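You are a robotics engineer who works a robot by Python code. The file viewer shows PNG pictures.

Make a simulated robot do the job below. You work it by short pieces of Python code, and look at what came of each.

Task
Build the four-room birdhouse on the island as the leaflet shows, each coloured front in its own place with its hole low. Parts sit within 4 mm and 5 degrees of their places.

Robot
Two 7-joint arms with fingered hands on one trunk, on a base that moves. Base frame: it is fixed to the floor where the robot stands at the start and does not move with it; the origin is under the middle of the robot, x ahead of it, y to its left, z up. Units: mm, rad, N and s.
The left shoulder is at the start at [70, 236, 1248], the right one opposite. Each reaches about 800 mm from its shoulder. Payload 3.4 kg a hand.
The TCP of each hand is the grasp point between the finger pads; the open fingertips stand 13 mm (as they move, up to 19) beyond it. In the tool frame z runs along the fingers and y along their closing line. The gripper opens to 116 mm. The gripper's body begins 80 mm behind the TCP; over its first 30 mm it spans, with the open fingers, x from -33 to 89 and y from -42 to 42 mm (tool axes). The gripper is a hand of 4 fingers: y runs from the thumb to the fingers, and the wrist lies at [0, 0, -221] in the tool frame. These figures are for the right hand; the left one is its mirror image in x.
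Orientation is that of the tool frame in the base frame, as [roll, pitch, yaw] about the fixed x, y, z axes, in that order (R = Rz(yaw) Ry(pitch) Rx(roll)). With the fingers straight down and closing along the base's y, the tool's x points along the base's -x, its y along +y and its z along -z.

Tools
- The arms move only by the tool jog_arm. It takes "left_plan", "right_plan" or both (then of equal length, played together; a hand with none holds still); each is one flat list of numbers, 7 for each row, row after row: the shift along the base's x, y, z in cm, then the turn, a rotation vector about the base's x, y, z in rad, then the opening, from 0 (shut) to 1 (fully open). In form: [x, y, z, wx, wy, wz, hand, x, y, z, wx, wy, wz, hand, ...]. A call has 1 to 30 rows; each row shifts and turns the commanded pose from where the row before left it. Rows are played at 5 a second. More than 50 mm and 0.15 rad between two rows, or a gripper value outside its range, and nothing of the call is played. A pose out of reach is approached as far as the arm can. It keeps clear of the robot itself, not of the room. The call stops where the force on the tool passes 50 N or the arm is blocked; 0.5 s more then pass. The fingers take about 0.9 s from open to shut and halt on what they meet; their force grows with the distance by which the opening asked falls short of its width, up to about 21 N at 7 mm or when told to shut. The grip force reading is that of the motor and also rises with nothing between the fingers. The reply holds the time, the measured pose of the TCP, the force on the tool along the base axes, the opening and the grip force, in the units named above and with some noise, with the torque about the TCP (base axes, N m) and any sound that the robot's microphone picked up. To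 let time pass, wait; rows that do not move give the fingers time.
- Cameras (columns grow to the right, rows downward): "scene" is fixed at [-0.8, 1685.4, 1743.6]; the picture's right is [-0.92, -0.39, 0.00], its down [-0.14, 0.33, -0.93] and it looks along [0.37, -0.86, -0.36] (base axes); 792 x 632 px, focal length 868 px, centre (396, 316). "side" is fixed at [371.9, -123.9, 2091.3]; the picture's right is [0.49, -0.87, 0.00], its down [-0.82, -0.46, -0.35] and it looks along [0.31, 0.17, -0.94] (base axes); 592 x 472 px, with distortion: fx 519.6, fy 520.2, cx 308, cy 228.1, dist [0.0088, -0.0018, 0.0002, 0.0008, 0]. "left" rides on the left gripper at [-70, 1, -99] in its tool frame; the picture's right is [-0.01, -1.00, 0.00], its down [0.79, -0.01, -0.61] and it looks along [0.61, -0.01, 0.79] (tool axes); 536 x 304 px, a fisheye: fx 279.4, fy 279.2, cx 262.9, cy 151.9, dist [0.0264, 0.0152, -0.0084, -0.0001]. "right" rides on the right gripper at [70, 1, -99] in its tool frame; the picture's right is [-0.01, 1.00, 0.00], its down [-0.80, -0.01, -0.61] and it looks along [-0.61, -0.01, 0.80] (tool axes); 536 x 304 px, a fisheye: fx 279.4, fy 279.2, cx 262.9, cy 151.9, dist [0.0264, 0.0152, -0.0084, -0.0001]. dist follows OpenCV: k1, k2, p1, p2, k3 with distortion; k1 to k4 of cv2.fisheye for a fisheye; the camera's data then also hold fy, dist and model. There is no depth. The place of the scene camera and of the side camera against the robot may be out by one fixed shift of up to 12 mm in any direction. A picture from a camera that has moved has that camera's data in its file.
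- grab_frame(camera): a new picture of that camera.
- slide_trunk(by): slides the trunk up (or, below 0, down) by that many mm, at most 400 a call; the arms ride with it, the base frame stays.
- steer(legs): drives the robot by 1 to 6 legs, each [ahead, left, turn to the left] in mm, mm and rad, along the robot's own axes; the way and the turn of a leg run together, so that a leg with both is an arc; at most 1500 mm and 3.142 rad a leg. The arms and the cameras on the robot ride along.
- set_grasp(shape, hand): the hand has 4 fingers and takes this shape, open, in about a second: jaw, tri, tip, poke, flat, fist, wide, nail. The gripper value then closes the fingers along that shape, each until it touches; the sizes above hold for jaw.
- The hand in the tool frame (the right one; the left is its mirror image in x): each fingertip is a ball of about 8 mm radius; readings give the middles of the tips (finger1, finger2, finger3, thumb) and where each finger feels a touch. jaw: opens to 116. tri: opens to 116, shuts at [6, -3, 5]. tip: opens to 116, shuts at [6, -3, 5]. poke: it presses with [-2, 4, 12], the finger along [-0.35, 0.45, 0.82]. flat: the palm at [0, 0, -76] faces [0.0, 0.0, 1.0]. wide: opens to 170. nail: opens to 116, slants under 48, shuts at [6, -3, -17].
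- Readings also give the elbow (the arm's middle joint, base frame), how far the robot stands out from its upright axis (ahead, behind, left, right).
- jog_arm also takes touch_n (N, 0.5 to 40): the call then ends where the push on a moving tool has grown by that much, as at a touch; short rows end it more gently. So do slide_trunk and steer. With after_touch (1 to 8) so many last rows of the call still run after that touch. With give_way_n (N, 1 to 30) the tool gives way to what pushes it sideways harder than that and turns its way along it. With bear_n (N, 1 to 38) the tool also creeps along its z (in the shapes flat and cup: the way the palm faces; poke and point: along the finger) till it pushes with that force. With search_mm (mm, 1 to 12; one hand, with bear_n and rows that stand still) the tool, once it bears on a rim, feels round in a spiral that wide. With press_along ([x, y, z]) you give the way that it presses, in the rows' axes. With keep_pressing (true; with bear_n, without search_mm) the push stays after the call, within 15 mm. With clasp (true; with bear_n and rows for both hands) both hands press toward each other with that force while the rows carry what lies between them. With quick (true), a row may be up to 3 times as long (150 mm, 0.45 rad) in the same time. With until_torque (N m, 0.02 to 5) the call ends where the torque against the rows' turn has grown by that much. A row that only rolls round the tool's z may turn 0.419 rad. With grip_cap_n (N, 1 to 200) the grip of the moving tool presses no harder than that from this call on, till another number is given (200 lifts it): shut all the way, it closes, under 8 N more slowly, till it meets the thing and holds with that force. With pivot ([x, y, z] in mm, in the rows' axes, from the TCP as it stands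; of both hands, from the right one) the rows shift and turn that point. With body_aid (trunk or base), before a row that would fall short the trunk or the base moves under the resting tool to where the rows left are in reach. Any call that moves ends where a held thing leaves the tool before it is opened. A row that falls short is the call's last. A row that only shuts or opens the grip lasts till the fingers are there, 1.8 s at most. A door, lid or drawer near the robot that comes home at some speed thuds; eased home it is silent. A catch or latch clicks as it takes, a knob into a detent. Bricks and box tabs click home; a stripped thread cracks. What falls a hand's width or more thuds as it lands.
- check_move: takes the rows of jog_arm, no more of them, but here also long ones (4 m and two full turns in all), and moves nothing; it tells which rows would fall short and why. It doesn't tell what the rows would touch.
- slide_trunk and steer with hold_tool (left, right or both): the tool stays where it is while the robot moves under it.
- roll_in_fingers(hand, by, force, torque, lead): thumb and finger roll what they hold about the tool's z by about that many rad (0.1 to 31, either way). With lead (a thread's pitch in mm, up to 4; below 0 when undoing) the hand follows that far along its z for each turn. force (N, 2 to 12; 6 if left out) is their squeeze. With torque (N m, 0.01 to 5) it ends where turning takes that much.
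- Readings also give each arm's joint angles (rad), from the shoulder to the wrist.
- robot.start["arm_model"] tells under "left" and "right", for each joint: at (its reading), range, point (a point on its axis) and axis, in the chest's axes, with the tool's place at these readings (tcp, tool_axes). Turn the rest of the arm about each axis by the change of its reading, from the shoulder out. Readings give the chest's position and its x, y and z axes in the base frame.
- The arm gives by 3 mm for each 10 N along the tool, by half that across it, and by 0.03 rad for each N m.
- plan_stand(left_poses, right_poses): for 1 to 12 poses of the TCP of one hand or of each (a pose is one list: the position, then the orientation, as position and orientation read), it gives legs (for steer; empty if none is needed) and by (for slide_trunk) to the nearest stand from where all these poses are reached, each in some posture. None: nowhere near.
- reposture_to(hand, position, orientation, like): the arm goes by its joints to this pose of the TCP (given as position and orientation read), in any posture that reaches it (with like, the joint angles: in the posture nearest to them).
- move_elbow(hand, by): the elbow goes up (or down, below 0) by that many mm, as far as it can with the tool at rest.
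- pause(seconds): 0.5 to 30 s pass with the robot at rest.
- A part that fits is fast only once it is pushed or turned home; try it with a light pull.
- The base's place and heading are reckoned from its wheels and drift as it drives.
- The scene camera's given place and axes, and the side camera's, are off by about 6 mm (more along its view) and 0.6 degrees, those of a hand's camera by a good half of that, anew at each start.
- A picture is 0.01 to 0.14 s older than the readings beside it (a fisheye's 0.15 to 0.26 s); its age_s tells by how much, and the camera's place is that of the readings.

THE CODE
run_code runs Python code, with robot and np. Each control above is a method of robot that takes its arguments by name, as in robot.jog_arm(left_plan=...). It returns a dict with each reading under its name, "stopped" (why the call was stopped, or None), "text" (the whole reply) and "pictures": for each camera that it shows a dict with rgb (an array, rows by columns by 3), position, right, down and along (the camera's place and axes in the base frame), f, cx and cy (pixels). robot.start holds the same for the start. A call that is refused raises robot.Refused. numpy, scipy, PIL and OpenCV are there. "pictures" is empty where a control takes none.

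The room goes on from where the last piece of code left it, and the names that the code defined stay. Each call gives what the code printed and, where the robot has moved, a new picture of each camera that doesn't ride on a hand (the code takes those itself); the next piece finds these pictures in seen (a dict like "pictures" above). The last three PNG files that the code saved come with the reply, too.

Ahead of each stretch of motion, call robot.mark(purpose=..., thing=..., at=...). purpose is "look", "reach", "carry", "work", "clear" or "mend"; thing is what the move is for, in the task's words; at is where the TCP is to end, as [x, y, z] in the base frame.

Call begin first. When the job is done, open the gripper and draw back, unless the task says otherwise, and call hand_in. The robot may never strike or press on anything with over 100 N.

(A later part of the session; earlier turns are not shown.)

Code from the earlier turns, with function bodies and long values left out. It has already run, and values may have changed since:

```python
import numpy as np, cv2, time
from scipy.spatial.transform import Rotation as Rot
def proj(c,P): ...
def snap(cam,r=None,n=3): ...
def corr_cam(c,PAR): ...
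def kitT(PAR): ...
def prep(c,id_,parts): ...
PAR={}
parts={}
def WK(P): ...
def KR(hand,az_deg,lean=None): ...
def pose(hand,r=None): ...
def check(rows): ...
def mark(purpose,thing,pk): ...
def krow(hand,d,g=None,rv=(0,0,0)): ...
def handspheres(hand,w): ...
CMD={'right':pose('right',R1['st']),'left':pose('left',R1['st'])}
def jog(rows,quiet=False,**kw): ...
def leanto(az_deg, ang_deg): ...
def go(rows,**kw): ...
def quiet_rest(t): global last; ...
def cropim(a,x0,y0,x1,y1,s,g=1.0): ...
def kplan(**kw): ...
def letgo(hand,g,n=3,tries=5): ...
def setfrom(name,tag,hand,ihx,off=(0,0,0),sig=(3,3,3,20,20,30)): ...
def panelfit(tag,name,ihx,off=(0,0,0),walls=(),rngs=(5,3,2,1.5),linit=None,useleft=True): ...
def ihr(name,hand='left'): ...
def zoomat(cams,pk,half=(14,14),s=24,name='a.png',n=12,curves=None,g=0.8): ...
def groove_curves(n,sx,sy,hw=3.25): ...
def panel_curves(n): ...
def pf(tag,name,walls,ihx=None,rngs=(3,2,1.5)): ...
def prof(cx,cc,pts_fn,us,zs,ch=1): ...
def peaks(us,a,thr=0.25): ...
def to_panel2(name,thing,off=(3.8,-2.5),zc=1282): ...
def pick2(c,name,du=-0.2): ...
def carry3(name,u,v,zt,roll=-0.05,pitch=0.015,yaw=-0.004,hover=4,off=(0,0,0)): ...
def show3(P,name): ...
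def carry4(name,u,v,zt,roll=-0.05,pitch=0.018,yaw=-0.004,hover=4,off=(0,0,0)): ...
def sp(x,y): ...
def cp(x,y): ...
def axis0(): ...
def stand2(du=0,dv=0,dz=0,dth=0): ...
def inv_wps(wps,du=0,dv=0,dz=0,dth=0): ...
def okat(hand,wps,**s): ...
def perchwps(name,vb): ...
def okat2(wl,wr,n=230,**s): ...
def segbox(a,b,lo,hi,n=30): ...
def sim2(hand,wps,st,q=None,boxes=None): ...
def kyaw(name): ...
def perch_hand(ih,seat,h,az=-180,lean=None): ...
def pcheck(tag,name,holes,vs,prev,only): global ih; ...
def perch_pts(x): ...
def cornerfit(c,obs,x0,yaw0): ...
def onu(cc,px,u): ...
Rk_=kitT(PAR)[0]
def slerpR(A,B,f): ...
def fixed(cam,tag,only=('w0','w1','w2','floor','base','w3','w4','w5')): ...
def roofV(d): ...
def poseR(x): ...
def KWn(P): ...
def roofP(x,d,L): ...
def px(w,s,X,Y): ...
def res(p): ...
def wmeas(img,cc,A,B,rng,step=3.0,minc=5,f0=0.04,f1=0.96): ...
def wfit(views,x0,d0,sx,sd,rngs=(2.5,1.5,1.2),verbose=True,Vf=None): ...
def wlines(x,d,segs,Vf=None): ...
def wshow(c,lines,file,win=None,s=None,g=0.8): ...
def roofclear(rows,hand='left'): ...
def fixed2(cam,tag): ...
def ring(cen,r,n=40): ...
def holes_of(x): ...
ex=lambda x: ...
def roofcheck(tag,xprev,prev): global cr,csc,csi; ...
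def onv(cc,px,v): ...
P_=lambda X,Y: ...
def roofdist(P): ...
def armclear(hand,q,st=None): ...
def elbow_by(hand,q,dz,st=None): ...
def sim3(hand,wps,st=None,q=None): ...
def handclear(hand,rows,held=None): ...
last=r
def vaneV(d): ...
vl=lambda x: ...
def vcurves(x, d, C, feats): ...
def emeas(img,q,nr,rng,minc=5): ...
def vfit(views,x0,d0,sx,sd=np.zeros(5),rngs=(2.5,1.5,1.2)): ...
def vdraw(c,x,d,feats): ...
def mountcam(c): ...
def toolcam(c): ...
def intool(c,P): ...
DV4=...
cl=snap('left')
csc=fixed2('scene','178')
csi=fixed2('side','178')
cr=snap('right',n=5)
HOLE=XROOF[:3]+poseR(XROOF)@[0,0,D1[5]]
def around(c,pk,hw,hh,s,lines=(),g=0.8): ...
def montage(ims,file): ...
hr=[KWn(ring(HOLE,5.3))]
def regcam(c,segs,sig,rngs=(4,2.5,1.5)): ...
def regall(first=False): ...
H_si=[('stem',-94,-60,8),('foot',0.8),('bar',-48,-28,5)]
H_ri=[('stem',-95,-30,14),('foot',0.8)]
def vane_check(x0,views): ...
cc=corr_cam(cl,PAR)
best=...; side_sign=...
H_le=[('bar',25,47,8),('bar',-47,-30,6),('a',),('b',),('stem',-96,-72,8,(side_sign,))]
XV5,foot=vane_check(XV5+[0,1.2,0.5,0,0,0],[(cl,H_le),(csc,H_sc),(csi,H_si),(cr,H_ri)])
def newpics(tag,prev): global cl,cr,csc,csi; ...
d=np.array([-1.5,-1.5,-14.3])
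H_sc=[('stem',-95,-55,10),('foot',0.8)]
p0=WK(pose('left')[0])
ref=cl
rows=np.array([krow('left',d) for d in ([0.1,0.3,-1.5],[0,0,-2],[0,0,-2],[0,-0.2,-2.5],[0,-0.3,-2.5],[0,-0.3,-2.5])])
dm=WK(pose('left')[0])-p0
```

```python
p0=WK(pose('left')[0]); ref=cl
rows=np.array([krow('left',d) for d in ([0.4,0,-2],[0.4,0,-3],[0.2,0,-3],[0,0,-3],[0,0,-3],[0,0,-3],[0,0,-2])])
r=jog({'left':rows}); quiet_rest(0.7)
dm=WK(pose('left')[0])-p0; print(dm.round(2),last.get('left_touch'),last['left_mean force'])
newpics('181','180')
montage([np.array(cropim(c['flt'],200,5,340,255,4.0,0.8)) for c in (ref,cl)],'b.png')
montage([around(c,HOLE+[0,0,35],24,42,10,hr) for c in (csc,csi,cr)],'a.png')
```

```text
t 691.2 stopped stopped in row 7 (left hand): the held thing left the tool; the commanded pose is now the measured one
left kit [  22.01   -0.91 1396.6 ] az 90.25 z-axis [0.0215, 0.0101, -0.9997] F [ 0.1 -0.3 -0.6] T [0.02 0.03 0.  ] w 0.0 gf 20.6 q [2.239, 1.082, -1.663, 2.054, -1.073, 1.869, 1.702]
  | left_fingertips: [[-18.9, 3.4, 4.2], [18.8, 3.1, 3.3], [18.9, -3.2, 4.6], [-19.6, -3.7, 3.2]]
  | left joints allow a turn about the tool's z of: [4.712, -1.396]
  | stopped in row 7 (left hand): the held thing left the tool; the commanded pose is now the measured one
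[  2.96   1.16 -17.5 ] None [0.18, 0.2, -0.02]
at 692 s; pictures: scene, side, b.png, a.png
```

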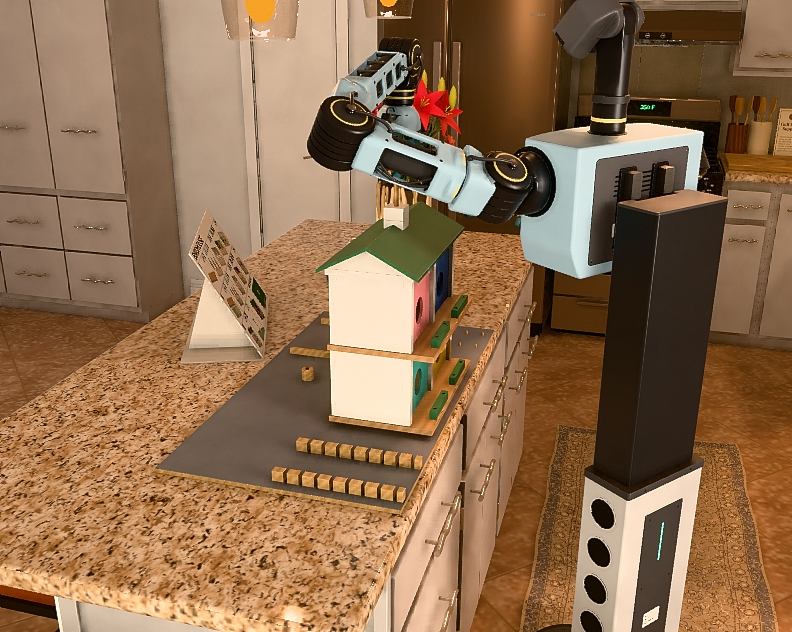

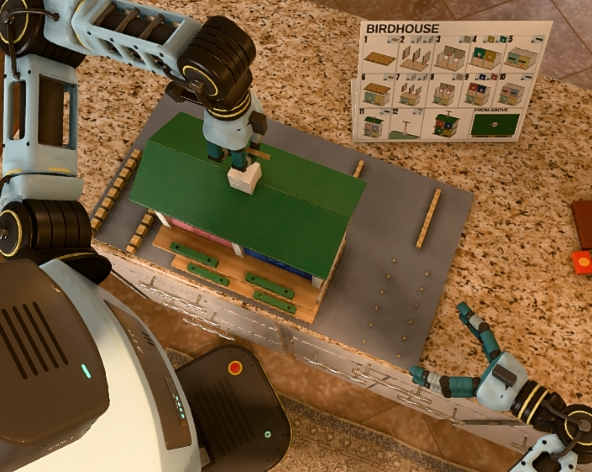

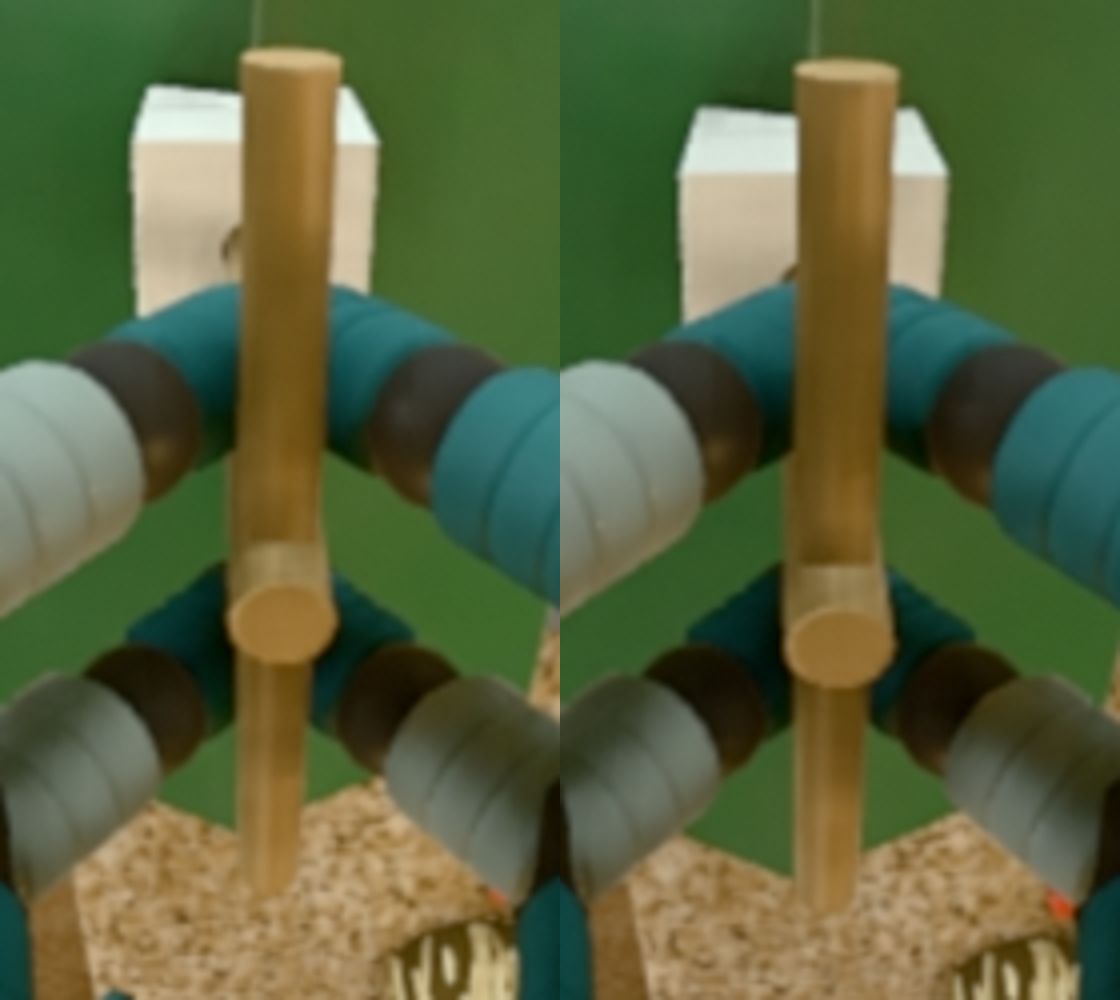

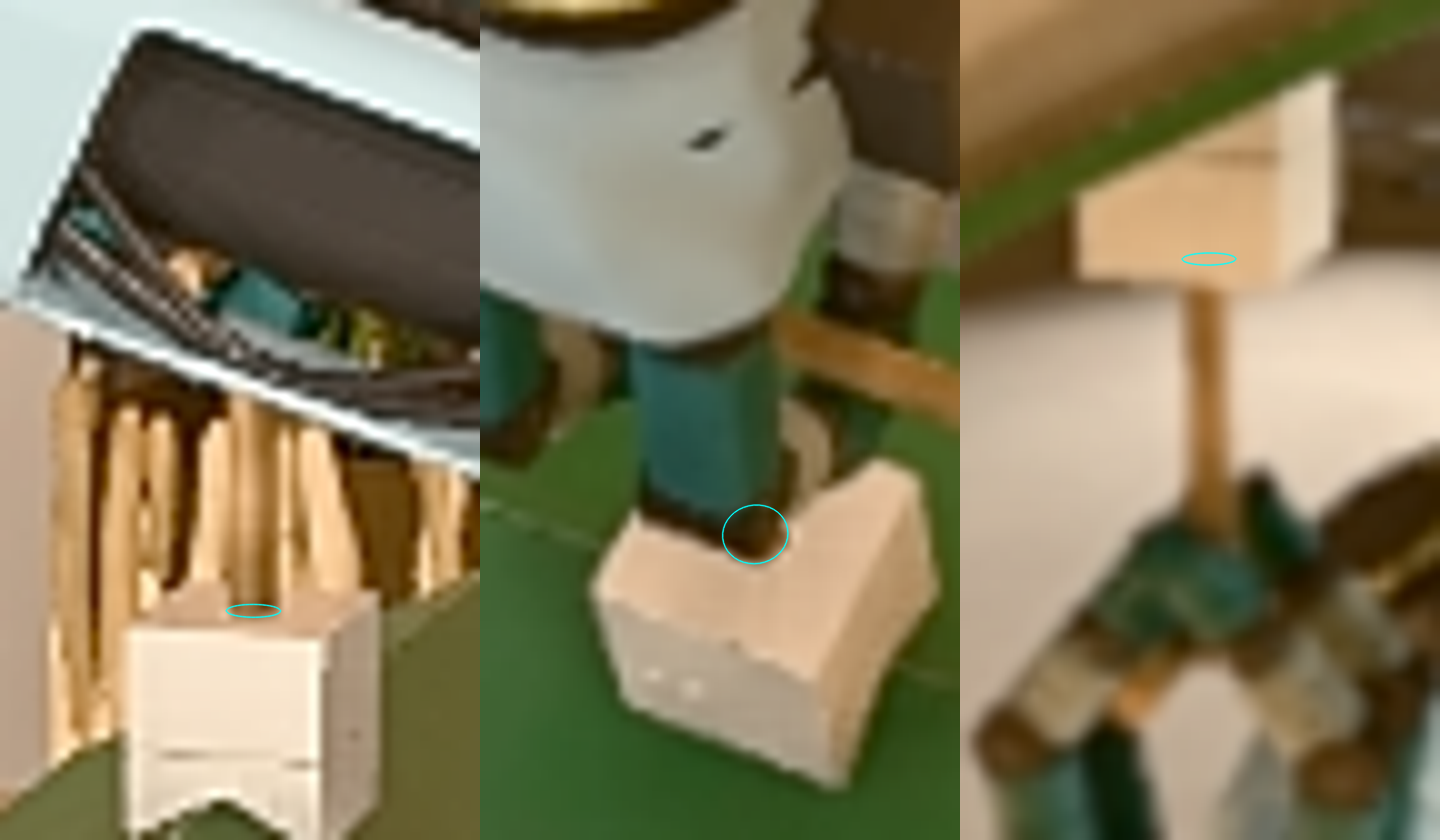

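```python
CMD['left']=pose('left')
mark('clear','vane',[-10,270,1410])
rows=np.array([krow('left',[0,0,0],g=w/116) for w in (10,25,42,56,56)])
r=jog({'left':rows}); quiet_rest(0.6)
print(last.get('left_touch'),last['left_fingertips'])
newpics('182','181')
G_le=[('cFL','cFR',0.05,0.9),('cBL','cBR',0.1,0.9),('cfFL','crL',0.1,0.9),('cFL','cfFL'),('cBL','cfBL'),('cFL','cBL',0.05,0.35),('eBL','eBR',0.3,0.55),('eFL','eFR',0.3,0.55)]
regcam(cl,G_le,[3,3,3,4,4,3],(6,4,2,1.5))
H_le=[('bar',14,47,10),('bar',-47,-18,8),('a',),('b',)]
H_si=[('bar',-48,-20,6)]; H_sc=[('stem',-70,-35,8)]; H_ri=[('stem',-68,-25,10)]
XV7,foot=vane_check(np.array([19,1,1408.7,0,0,0.]),[(cl,H_le),(csc,H_sc),(csi,H_si),(cr,H_ri)])
```

```text
t 694.9 stopped None
left kit [  21.91   -0.89 1396.7 ] az 90.25 z-axis [0.0215, 0.0101, -0.9997] F [-0.2 -0.2 -0.2] T [-0.01  0.03 -0.03] w 55.4 gf 0.0 q [2.239, 1.082, -1.663, 2.054, -1.073, 1.869, 1.702]
  | left_fingertips: [[-18.5, 36.3, 4.7], [19.2, 35.5, 4.7], [18.1, -35.3, 5.1], [-18.6, -36.0, 5.5]]
  | left joints allow a turn about the tool's z of: [4.712, -1.396]
None [[-18.5, 36.3, 4.7], [19.2, 35.5, 4.7], [18.1, -35.3, 5.1], [-18.6, -36.0, 5.5]]
left [-4.34, -0.31, 0.8, 0.05, 0.48, 1.75] cFL-cFR 24/-0.32 cBL-cBR 23/0.09 cfFL-crL 11/0.36 cFL-cfFL 6/-0.08 cBL-cfBL 6/-0.09 cFL-cBL 10/-0.22 eBL-eBR 28/-0.11 eFL-eFR 26/0.26
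vane [18.7, 1.94, 1408.74, 2.9, -61.35, -14.69] sd [0.05, 0.13, 0.42, 1.33, 7.84, 3.97] dims [110.62, 50.0, 10.0, 4.75, 4.14]
   left 9/-0.63 10/0.30 7/-0.09 8/0.29 3/0.17 3/-0.01
   scene 8/0.26 8/-0.01
   side 6/-0.16 6/0.07
   right 10/-0.20 10/0.52
foot [  20.19   -4.22 1308.32] hole minus foot [-1.25  5.18 24.9 ] stem axis [-0.015  0.061  0.998] bar off the ridge, deg 0.24
at 696 s; pictures: scene, side, a.png, b.png
```

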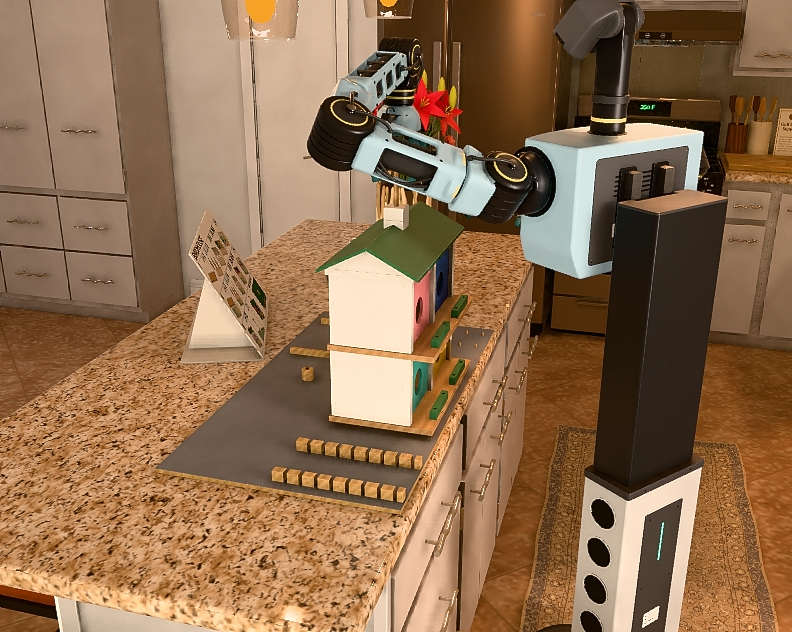

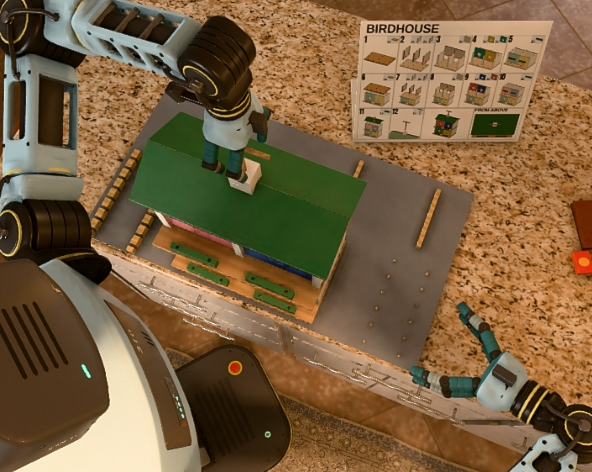

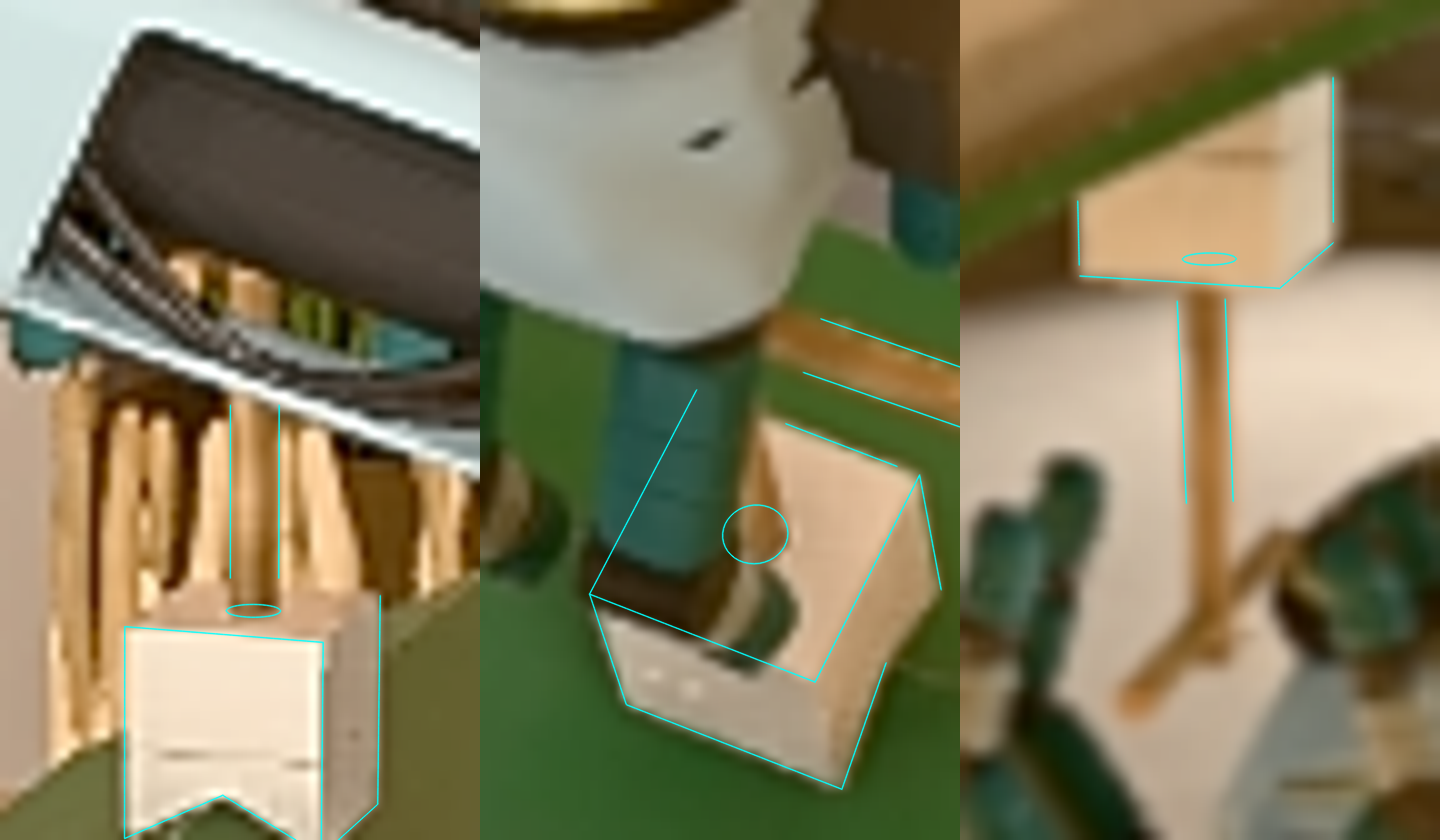

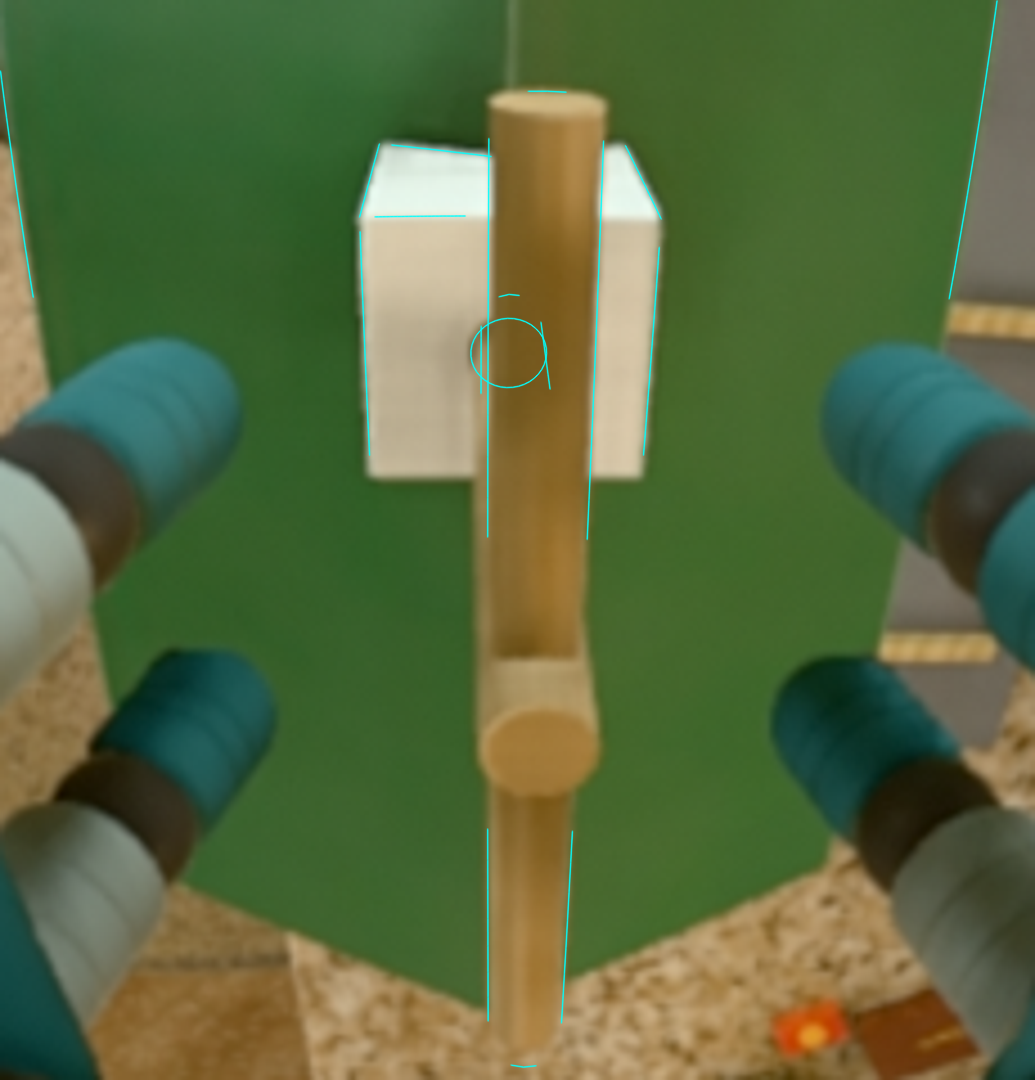

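```python
pc=WK(CMD['left'][0]); Rc=CMD['left'][1]
W=[(pc+[0,10,40],Rc,75/116),([25,110,1440],KR('left',90),100/116),([50,320,1385],KR('left',90),1.0)]
rows=kplan(left=W); print(rows['left'].round(2).tolist())
# clearance to the vane
p,R=pose('left'); VP=np.vstack([np.c_[np.full(21,18.8),np.linspace(-49,52,21),np.full(21,1408.7)],np.c_[np.full(18,18.8),np.full(18,1.5),np.linspace(1333,1419,18)]]); m=1e9
for rw in rows['left']:
    for k in range(4):
        p=p+rw[:3]*10/4; R=Rot.from_rotvec(rw[3:6]/4).as_matrix()@R
        S=handspheres('left',min(rw[6]*116,70)); P=(S[:,:3]@R.T+p-kitT(PAR)[1])@Rk_
        m=min(m,(np.linalg.norm(P[:,None]-VP[None],axis=2).min(1)-S[:,3]-5).min())
hc=handclear('left',rows['left']); t=check(rows); print(m,hc,t[:60]); sim3('left',W)
if m>12 and hc[0][0]>20 and 'every row is in reach' in t:
    mark('clear','vane',[50,320,1385]); go(rows); quiet_rest(1.5)
```

```text
[[-0.06, 0.5, 2.02, 0.0, 0.0, 0.0, 0.57], [-0.29, 3.21, 2.07, -0.0, 0.01, -0.0, 0.7], [-0.36, 4.15, 0.14, -0.01, 0.01, -0.0, 0.79], [-0.25, 4.15, -0.21, -0.0, 0.01, -0.0, 0.87], [-0.01, 4.05, -0.99, 0.0, 0.0, 0.0, 0.89], [0.01, 4.04, -1.05, 0.0, 0.0, 0.0, 0.92], [0.01, 4.04, -1.05, 0.0, 0.0, 0.0, 0.95], [0.01, 4.04, -1.05, 0.0, 0.0, 0.0, 0.97], [0.01, 2.82, -0.73, 0.0, 0.0, 0.0, 0.99], [0.0, 1.21, -0.31, 0.0, 0.0, 0.0, 1.0]]
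24.573770637918408 ((56.2, 0), (1000000000.0, 0)) left hand would fall short: row 4, 5, 6, 7, 8, 9, 10 (row 4:
   [22.0, 9.0, 1437.0] q [2.3, 1.06, -1.62, 1.97, -1.01, 1.96, 1.68] err 0.0 el [24.0, 284.0, 1531.0] d 368 {'fore': 265, 'upper': 213, 'elbow': 248, 'lamp': 184}
   [25, 110, 1440] q [2.88, 1.33, -2.15, 2.1, -0.95, 2.01, 1.5] err 16.1 el [-17.0, 362.0, 1507.0] d 338 {'fore': 279, 'upper': 214, 'elbow': 271, 'lamp': 197}
   [50, 320, 1385] q [2.88, 1.44, -2.56, 1.71, -1.34, 2.01, 0.91] err 183.4 el [-13.0, 370.0, 1469.0] d 422 {'fore': 242, 'upper': 206, 'elbow': 249, 'lamp': 135}
at 696 s; pictures: scene, side
```

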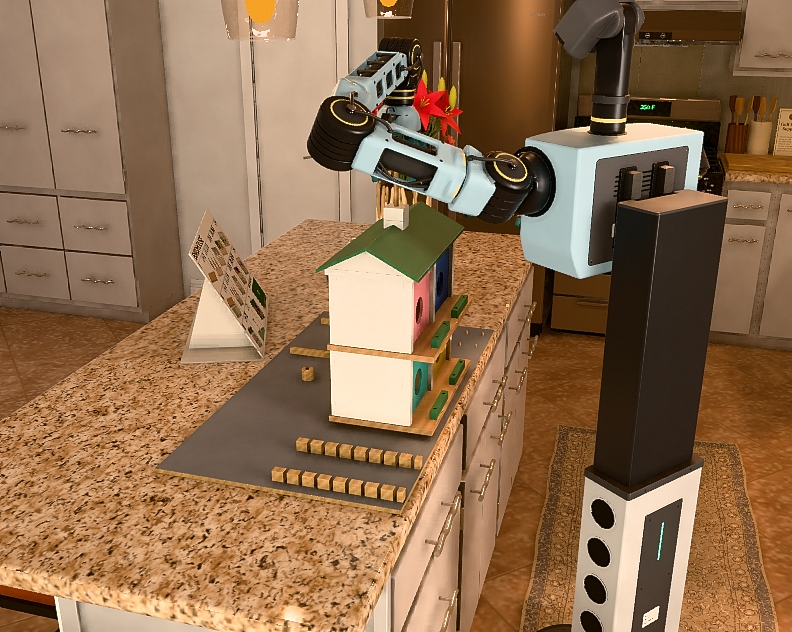

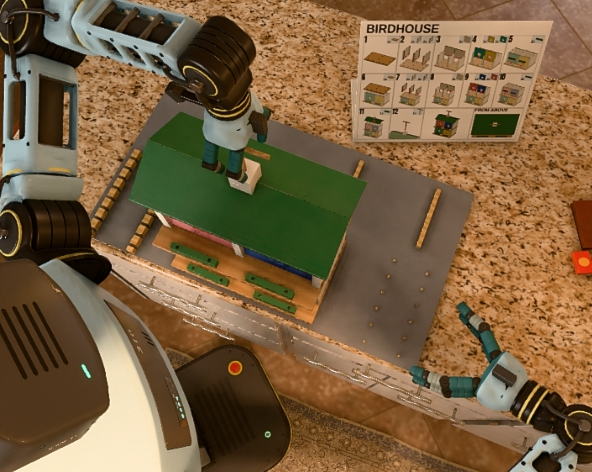

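```python
def vaneclear(rows):
    p,R=pose('left'); m=1e9
    for rw in rows:
        for k in range(4):
            p=p+rw[:3]*10/4; R=Rot.from_rotvec(rw[3:6]/4).as_matrix()@R
            S=handspheres('left',min(rw[6]*116,56)); P=(S[:,:3]@R.T+p-kitT(PAR)[1])@Rk_
            m=min(m,(np.linalg.norm(P[:,None]-VP[None],axis=2).min(1)-S[:,3]-5).min())
    return m
W=[([21,90,1405],KR('left',90,leanto(-90,14)),90/116),([50,200,1385],KR('left',90,leanto(-90,24)),1.0),([95,310,1320],KR('left',90,leanto(-90,25)),1.0)]
rows=kplan(left=W); m=vaneclear(rows['left']); hc=handclear('left',rows['left']); t=check(rows); print(rows['left'].shape,m,hc,t[:160]); sim3('left',W)
if m>12 and hc[0][0]>20 and 'every row is in reach' in t:
    mark('clear','vane',[95,310,1320]); go(rows); quiet_rest(1.5)
```

```text
(10, 7) 19.988043101266854 ((51.7, 0), (1000000000.0, 0)) every row is in reach
left fingertips at the last pose, as now bent (base frame): [[662.0, 468.0, 1307.0], [666.0, 433.0, 1323.0], [738.0, 442.0, 1323.0], [734.
   [21, 90, 1405] q [2.33, 1.59, -1.57, 2.25, -1.02, 1.91, 1.49] err 0.0 el [-26.0, 387.0, 1442.0] d 303 {'fore': 242, 'upper': 202, 'elbow': 247, 'lamp': 222}
   [50, 200, 1385] q [2.22, 2.03, -1.42, 2.16, -1.07, 2.0, 1.03] err 0.0 el [-111.0, 433.0, 1371.0] d 323 {'fore': 260, 'upper': 200, 'elbow': 273, 'lamp': 299}
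   [95, 310, 1320] q [2.13, 2.21, -1.49, 1.88, -1.29, 2.0, 0.5] err 0.0 el [-157.0, 442.0, 1354.0] d 388 {'fore': 284, 'upper': 204, 'elbow': 284, 'lamp': 385}
t 698.2 stopped None
left kit [  95.52  308.95 1318.  ] az 90.25 z-axis [0.0002, -0.4223, -0.9064] F [-0.5 -0.3  0.6] T [-0.01  0.    0.01] w 116.1 gf 0.0 q [1.682, 2.265, -1.326, 1.887, -1.112, 1.756, 0.401]
  | left_fingertips: [[-18.4, 65.5, 4.8], [19.8, 66.2, 5.0], [19.0, -65.9, 4.2], [-19.7, -66.1, 4.9]]
  | left joints allow a turn about the tool's z of: [3.491, -2.967]
at 700 s; pictures: scene, side
```

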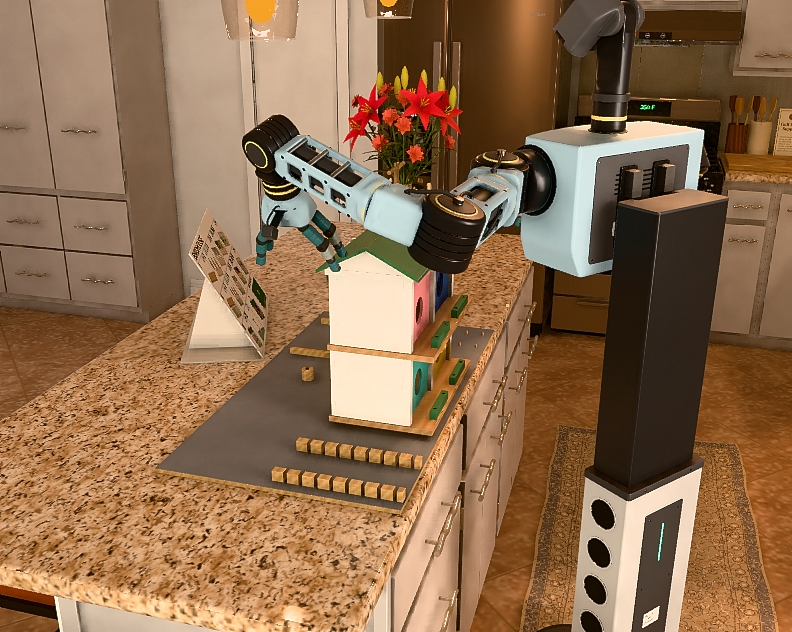

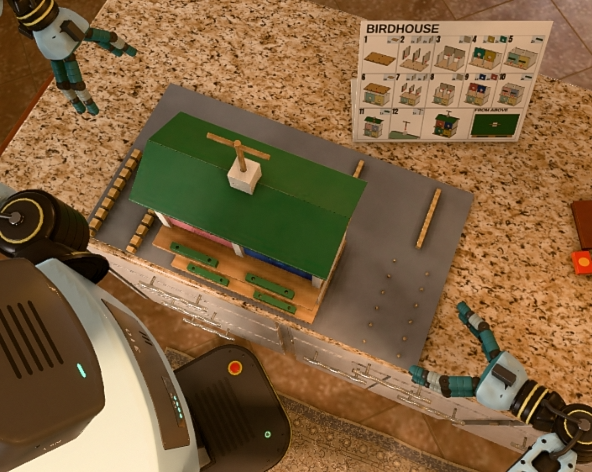

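```python
from PIL import Image
for cam in ['side','scene']:
    r = robot.grab_frame(camera=cam)
    p = r['pictures'][cam]
    im = Image.fromarray(np.asarray(p['rgb']).astype(np.uint8))
    im = im.resize((im.width*2, im.height*2), Image.LANCZOS)
    im.save(f'final_{cam}.png')
print(r['text'])
```

```text
taken
at 700 s; pictures: final_side.png, final_scene.png
```

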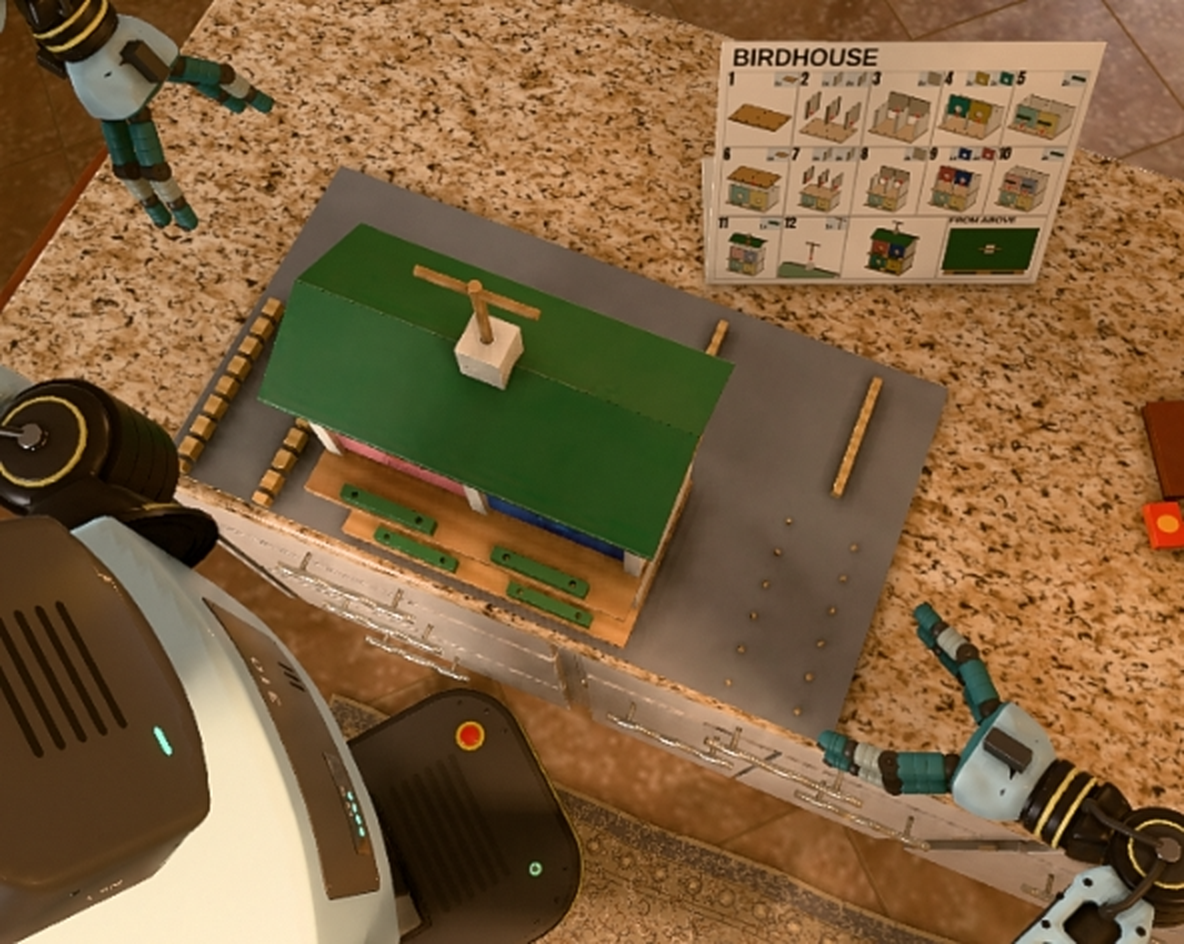

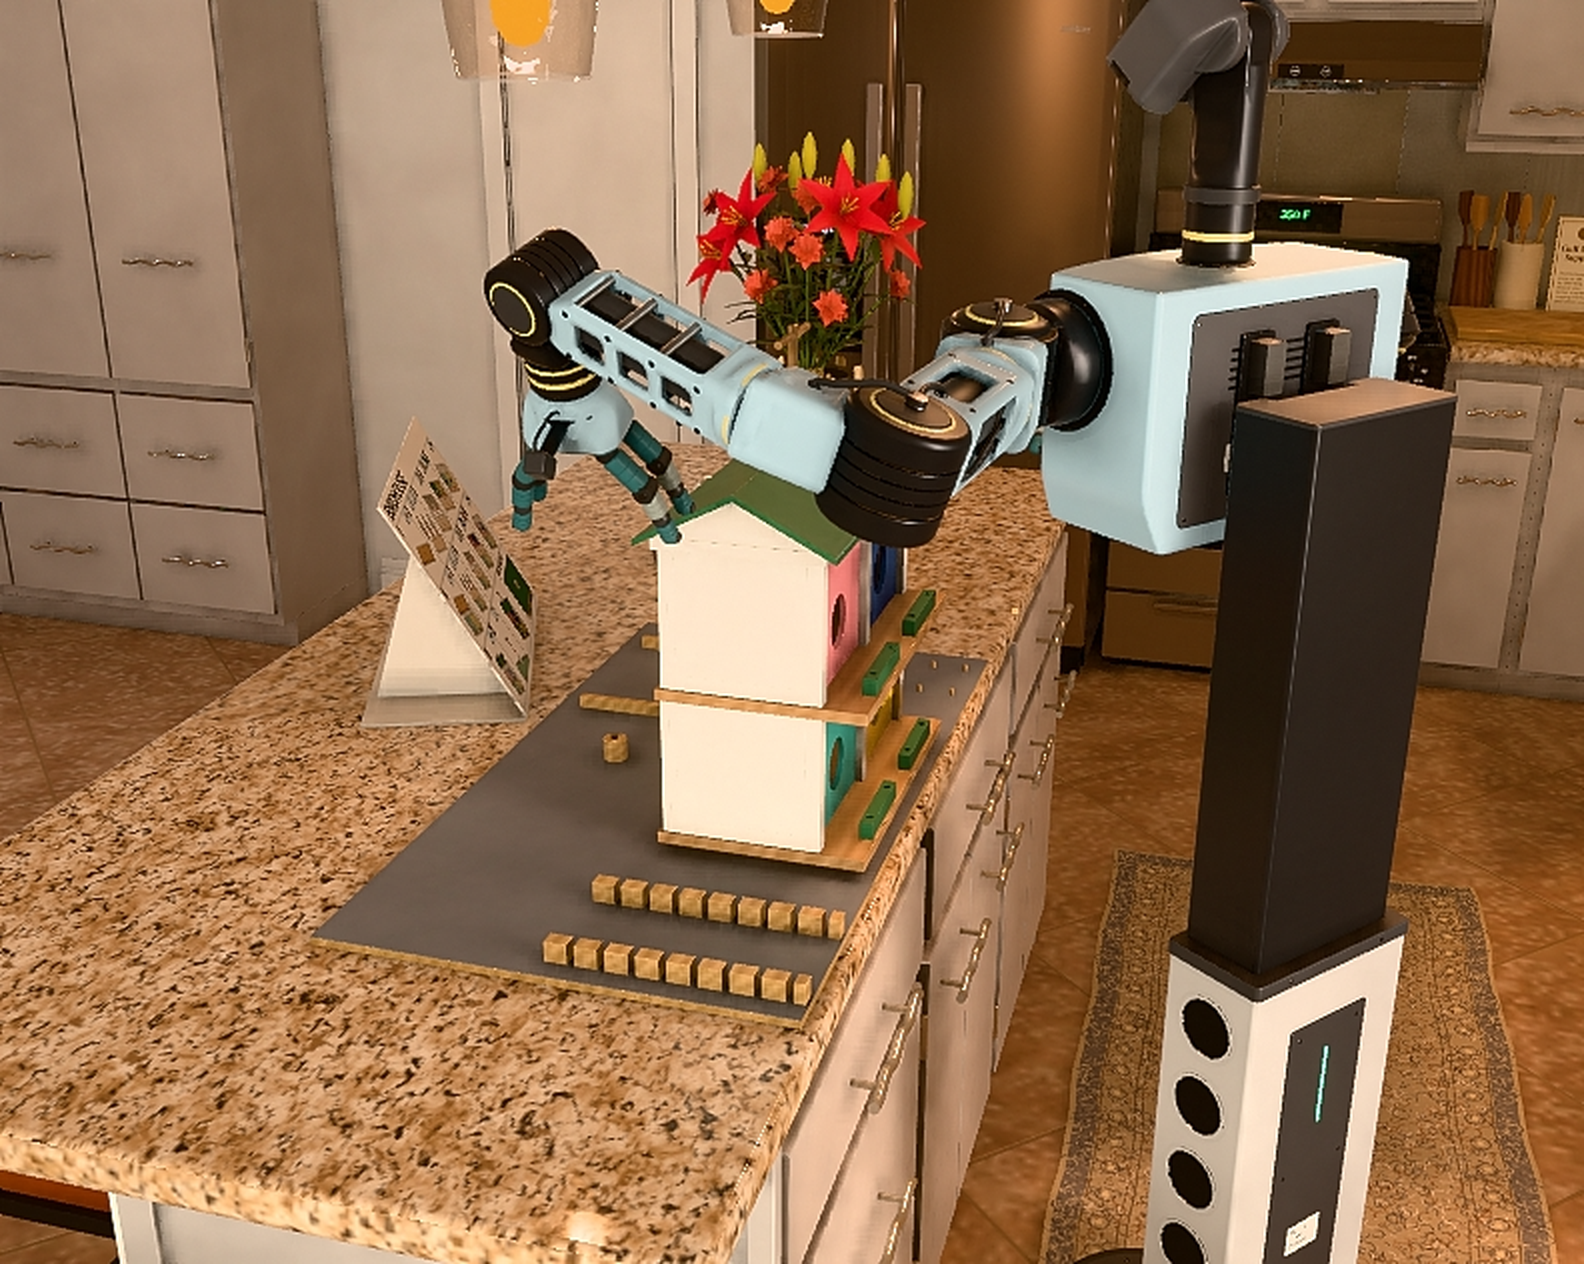

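```python
def avg(cam,n=8):
    return np.mean([np.asarray(robot.grab_frame(camera=cam)['pictures'][cam]['rgb']).astype(float) for _ in range(n)],axis=0).clip(0,255).astype(np.uint8)
A=avg('side'); B=avg('scene')
Image.fromarray(A[15:148,345:560]).resize((215*7,133*7),Image.LANCZOS).save('final_leaf.png')
Image.fromarray(B[215:450,305:490]).resize((185*5,235*5),Image.LANCZOS).save('final_house.png')
```

```text
at 700 s; pictures: final_leaf.png, final_house.png
```

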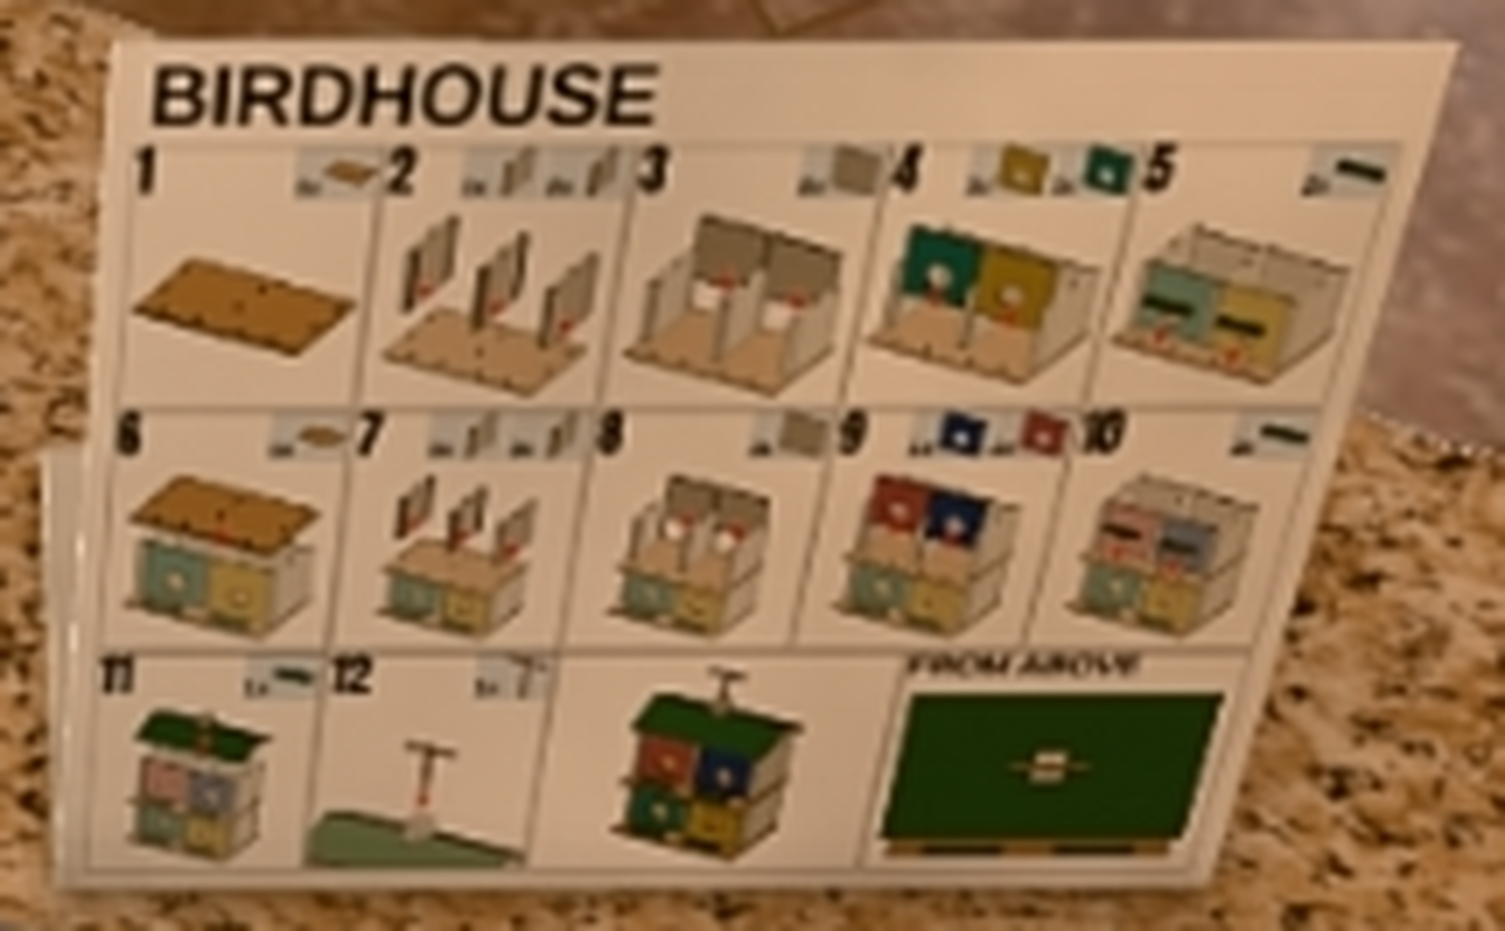

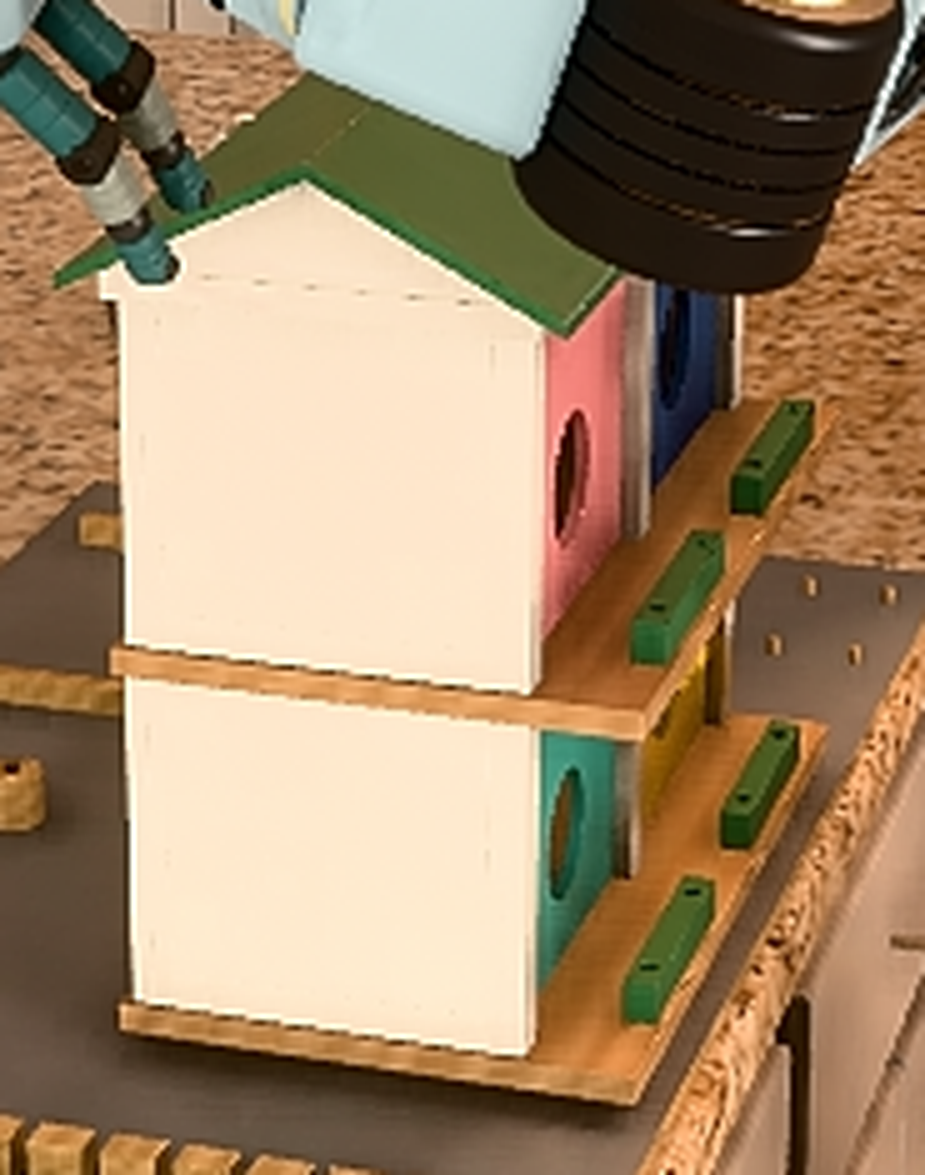

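Request:
hand_in()

```text
Handed in.
```

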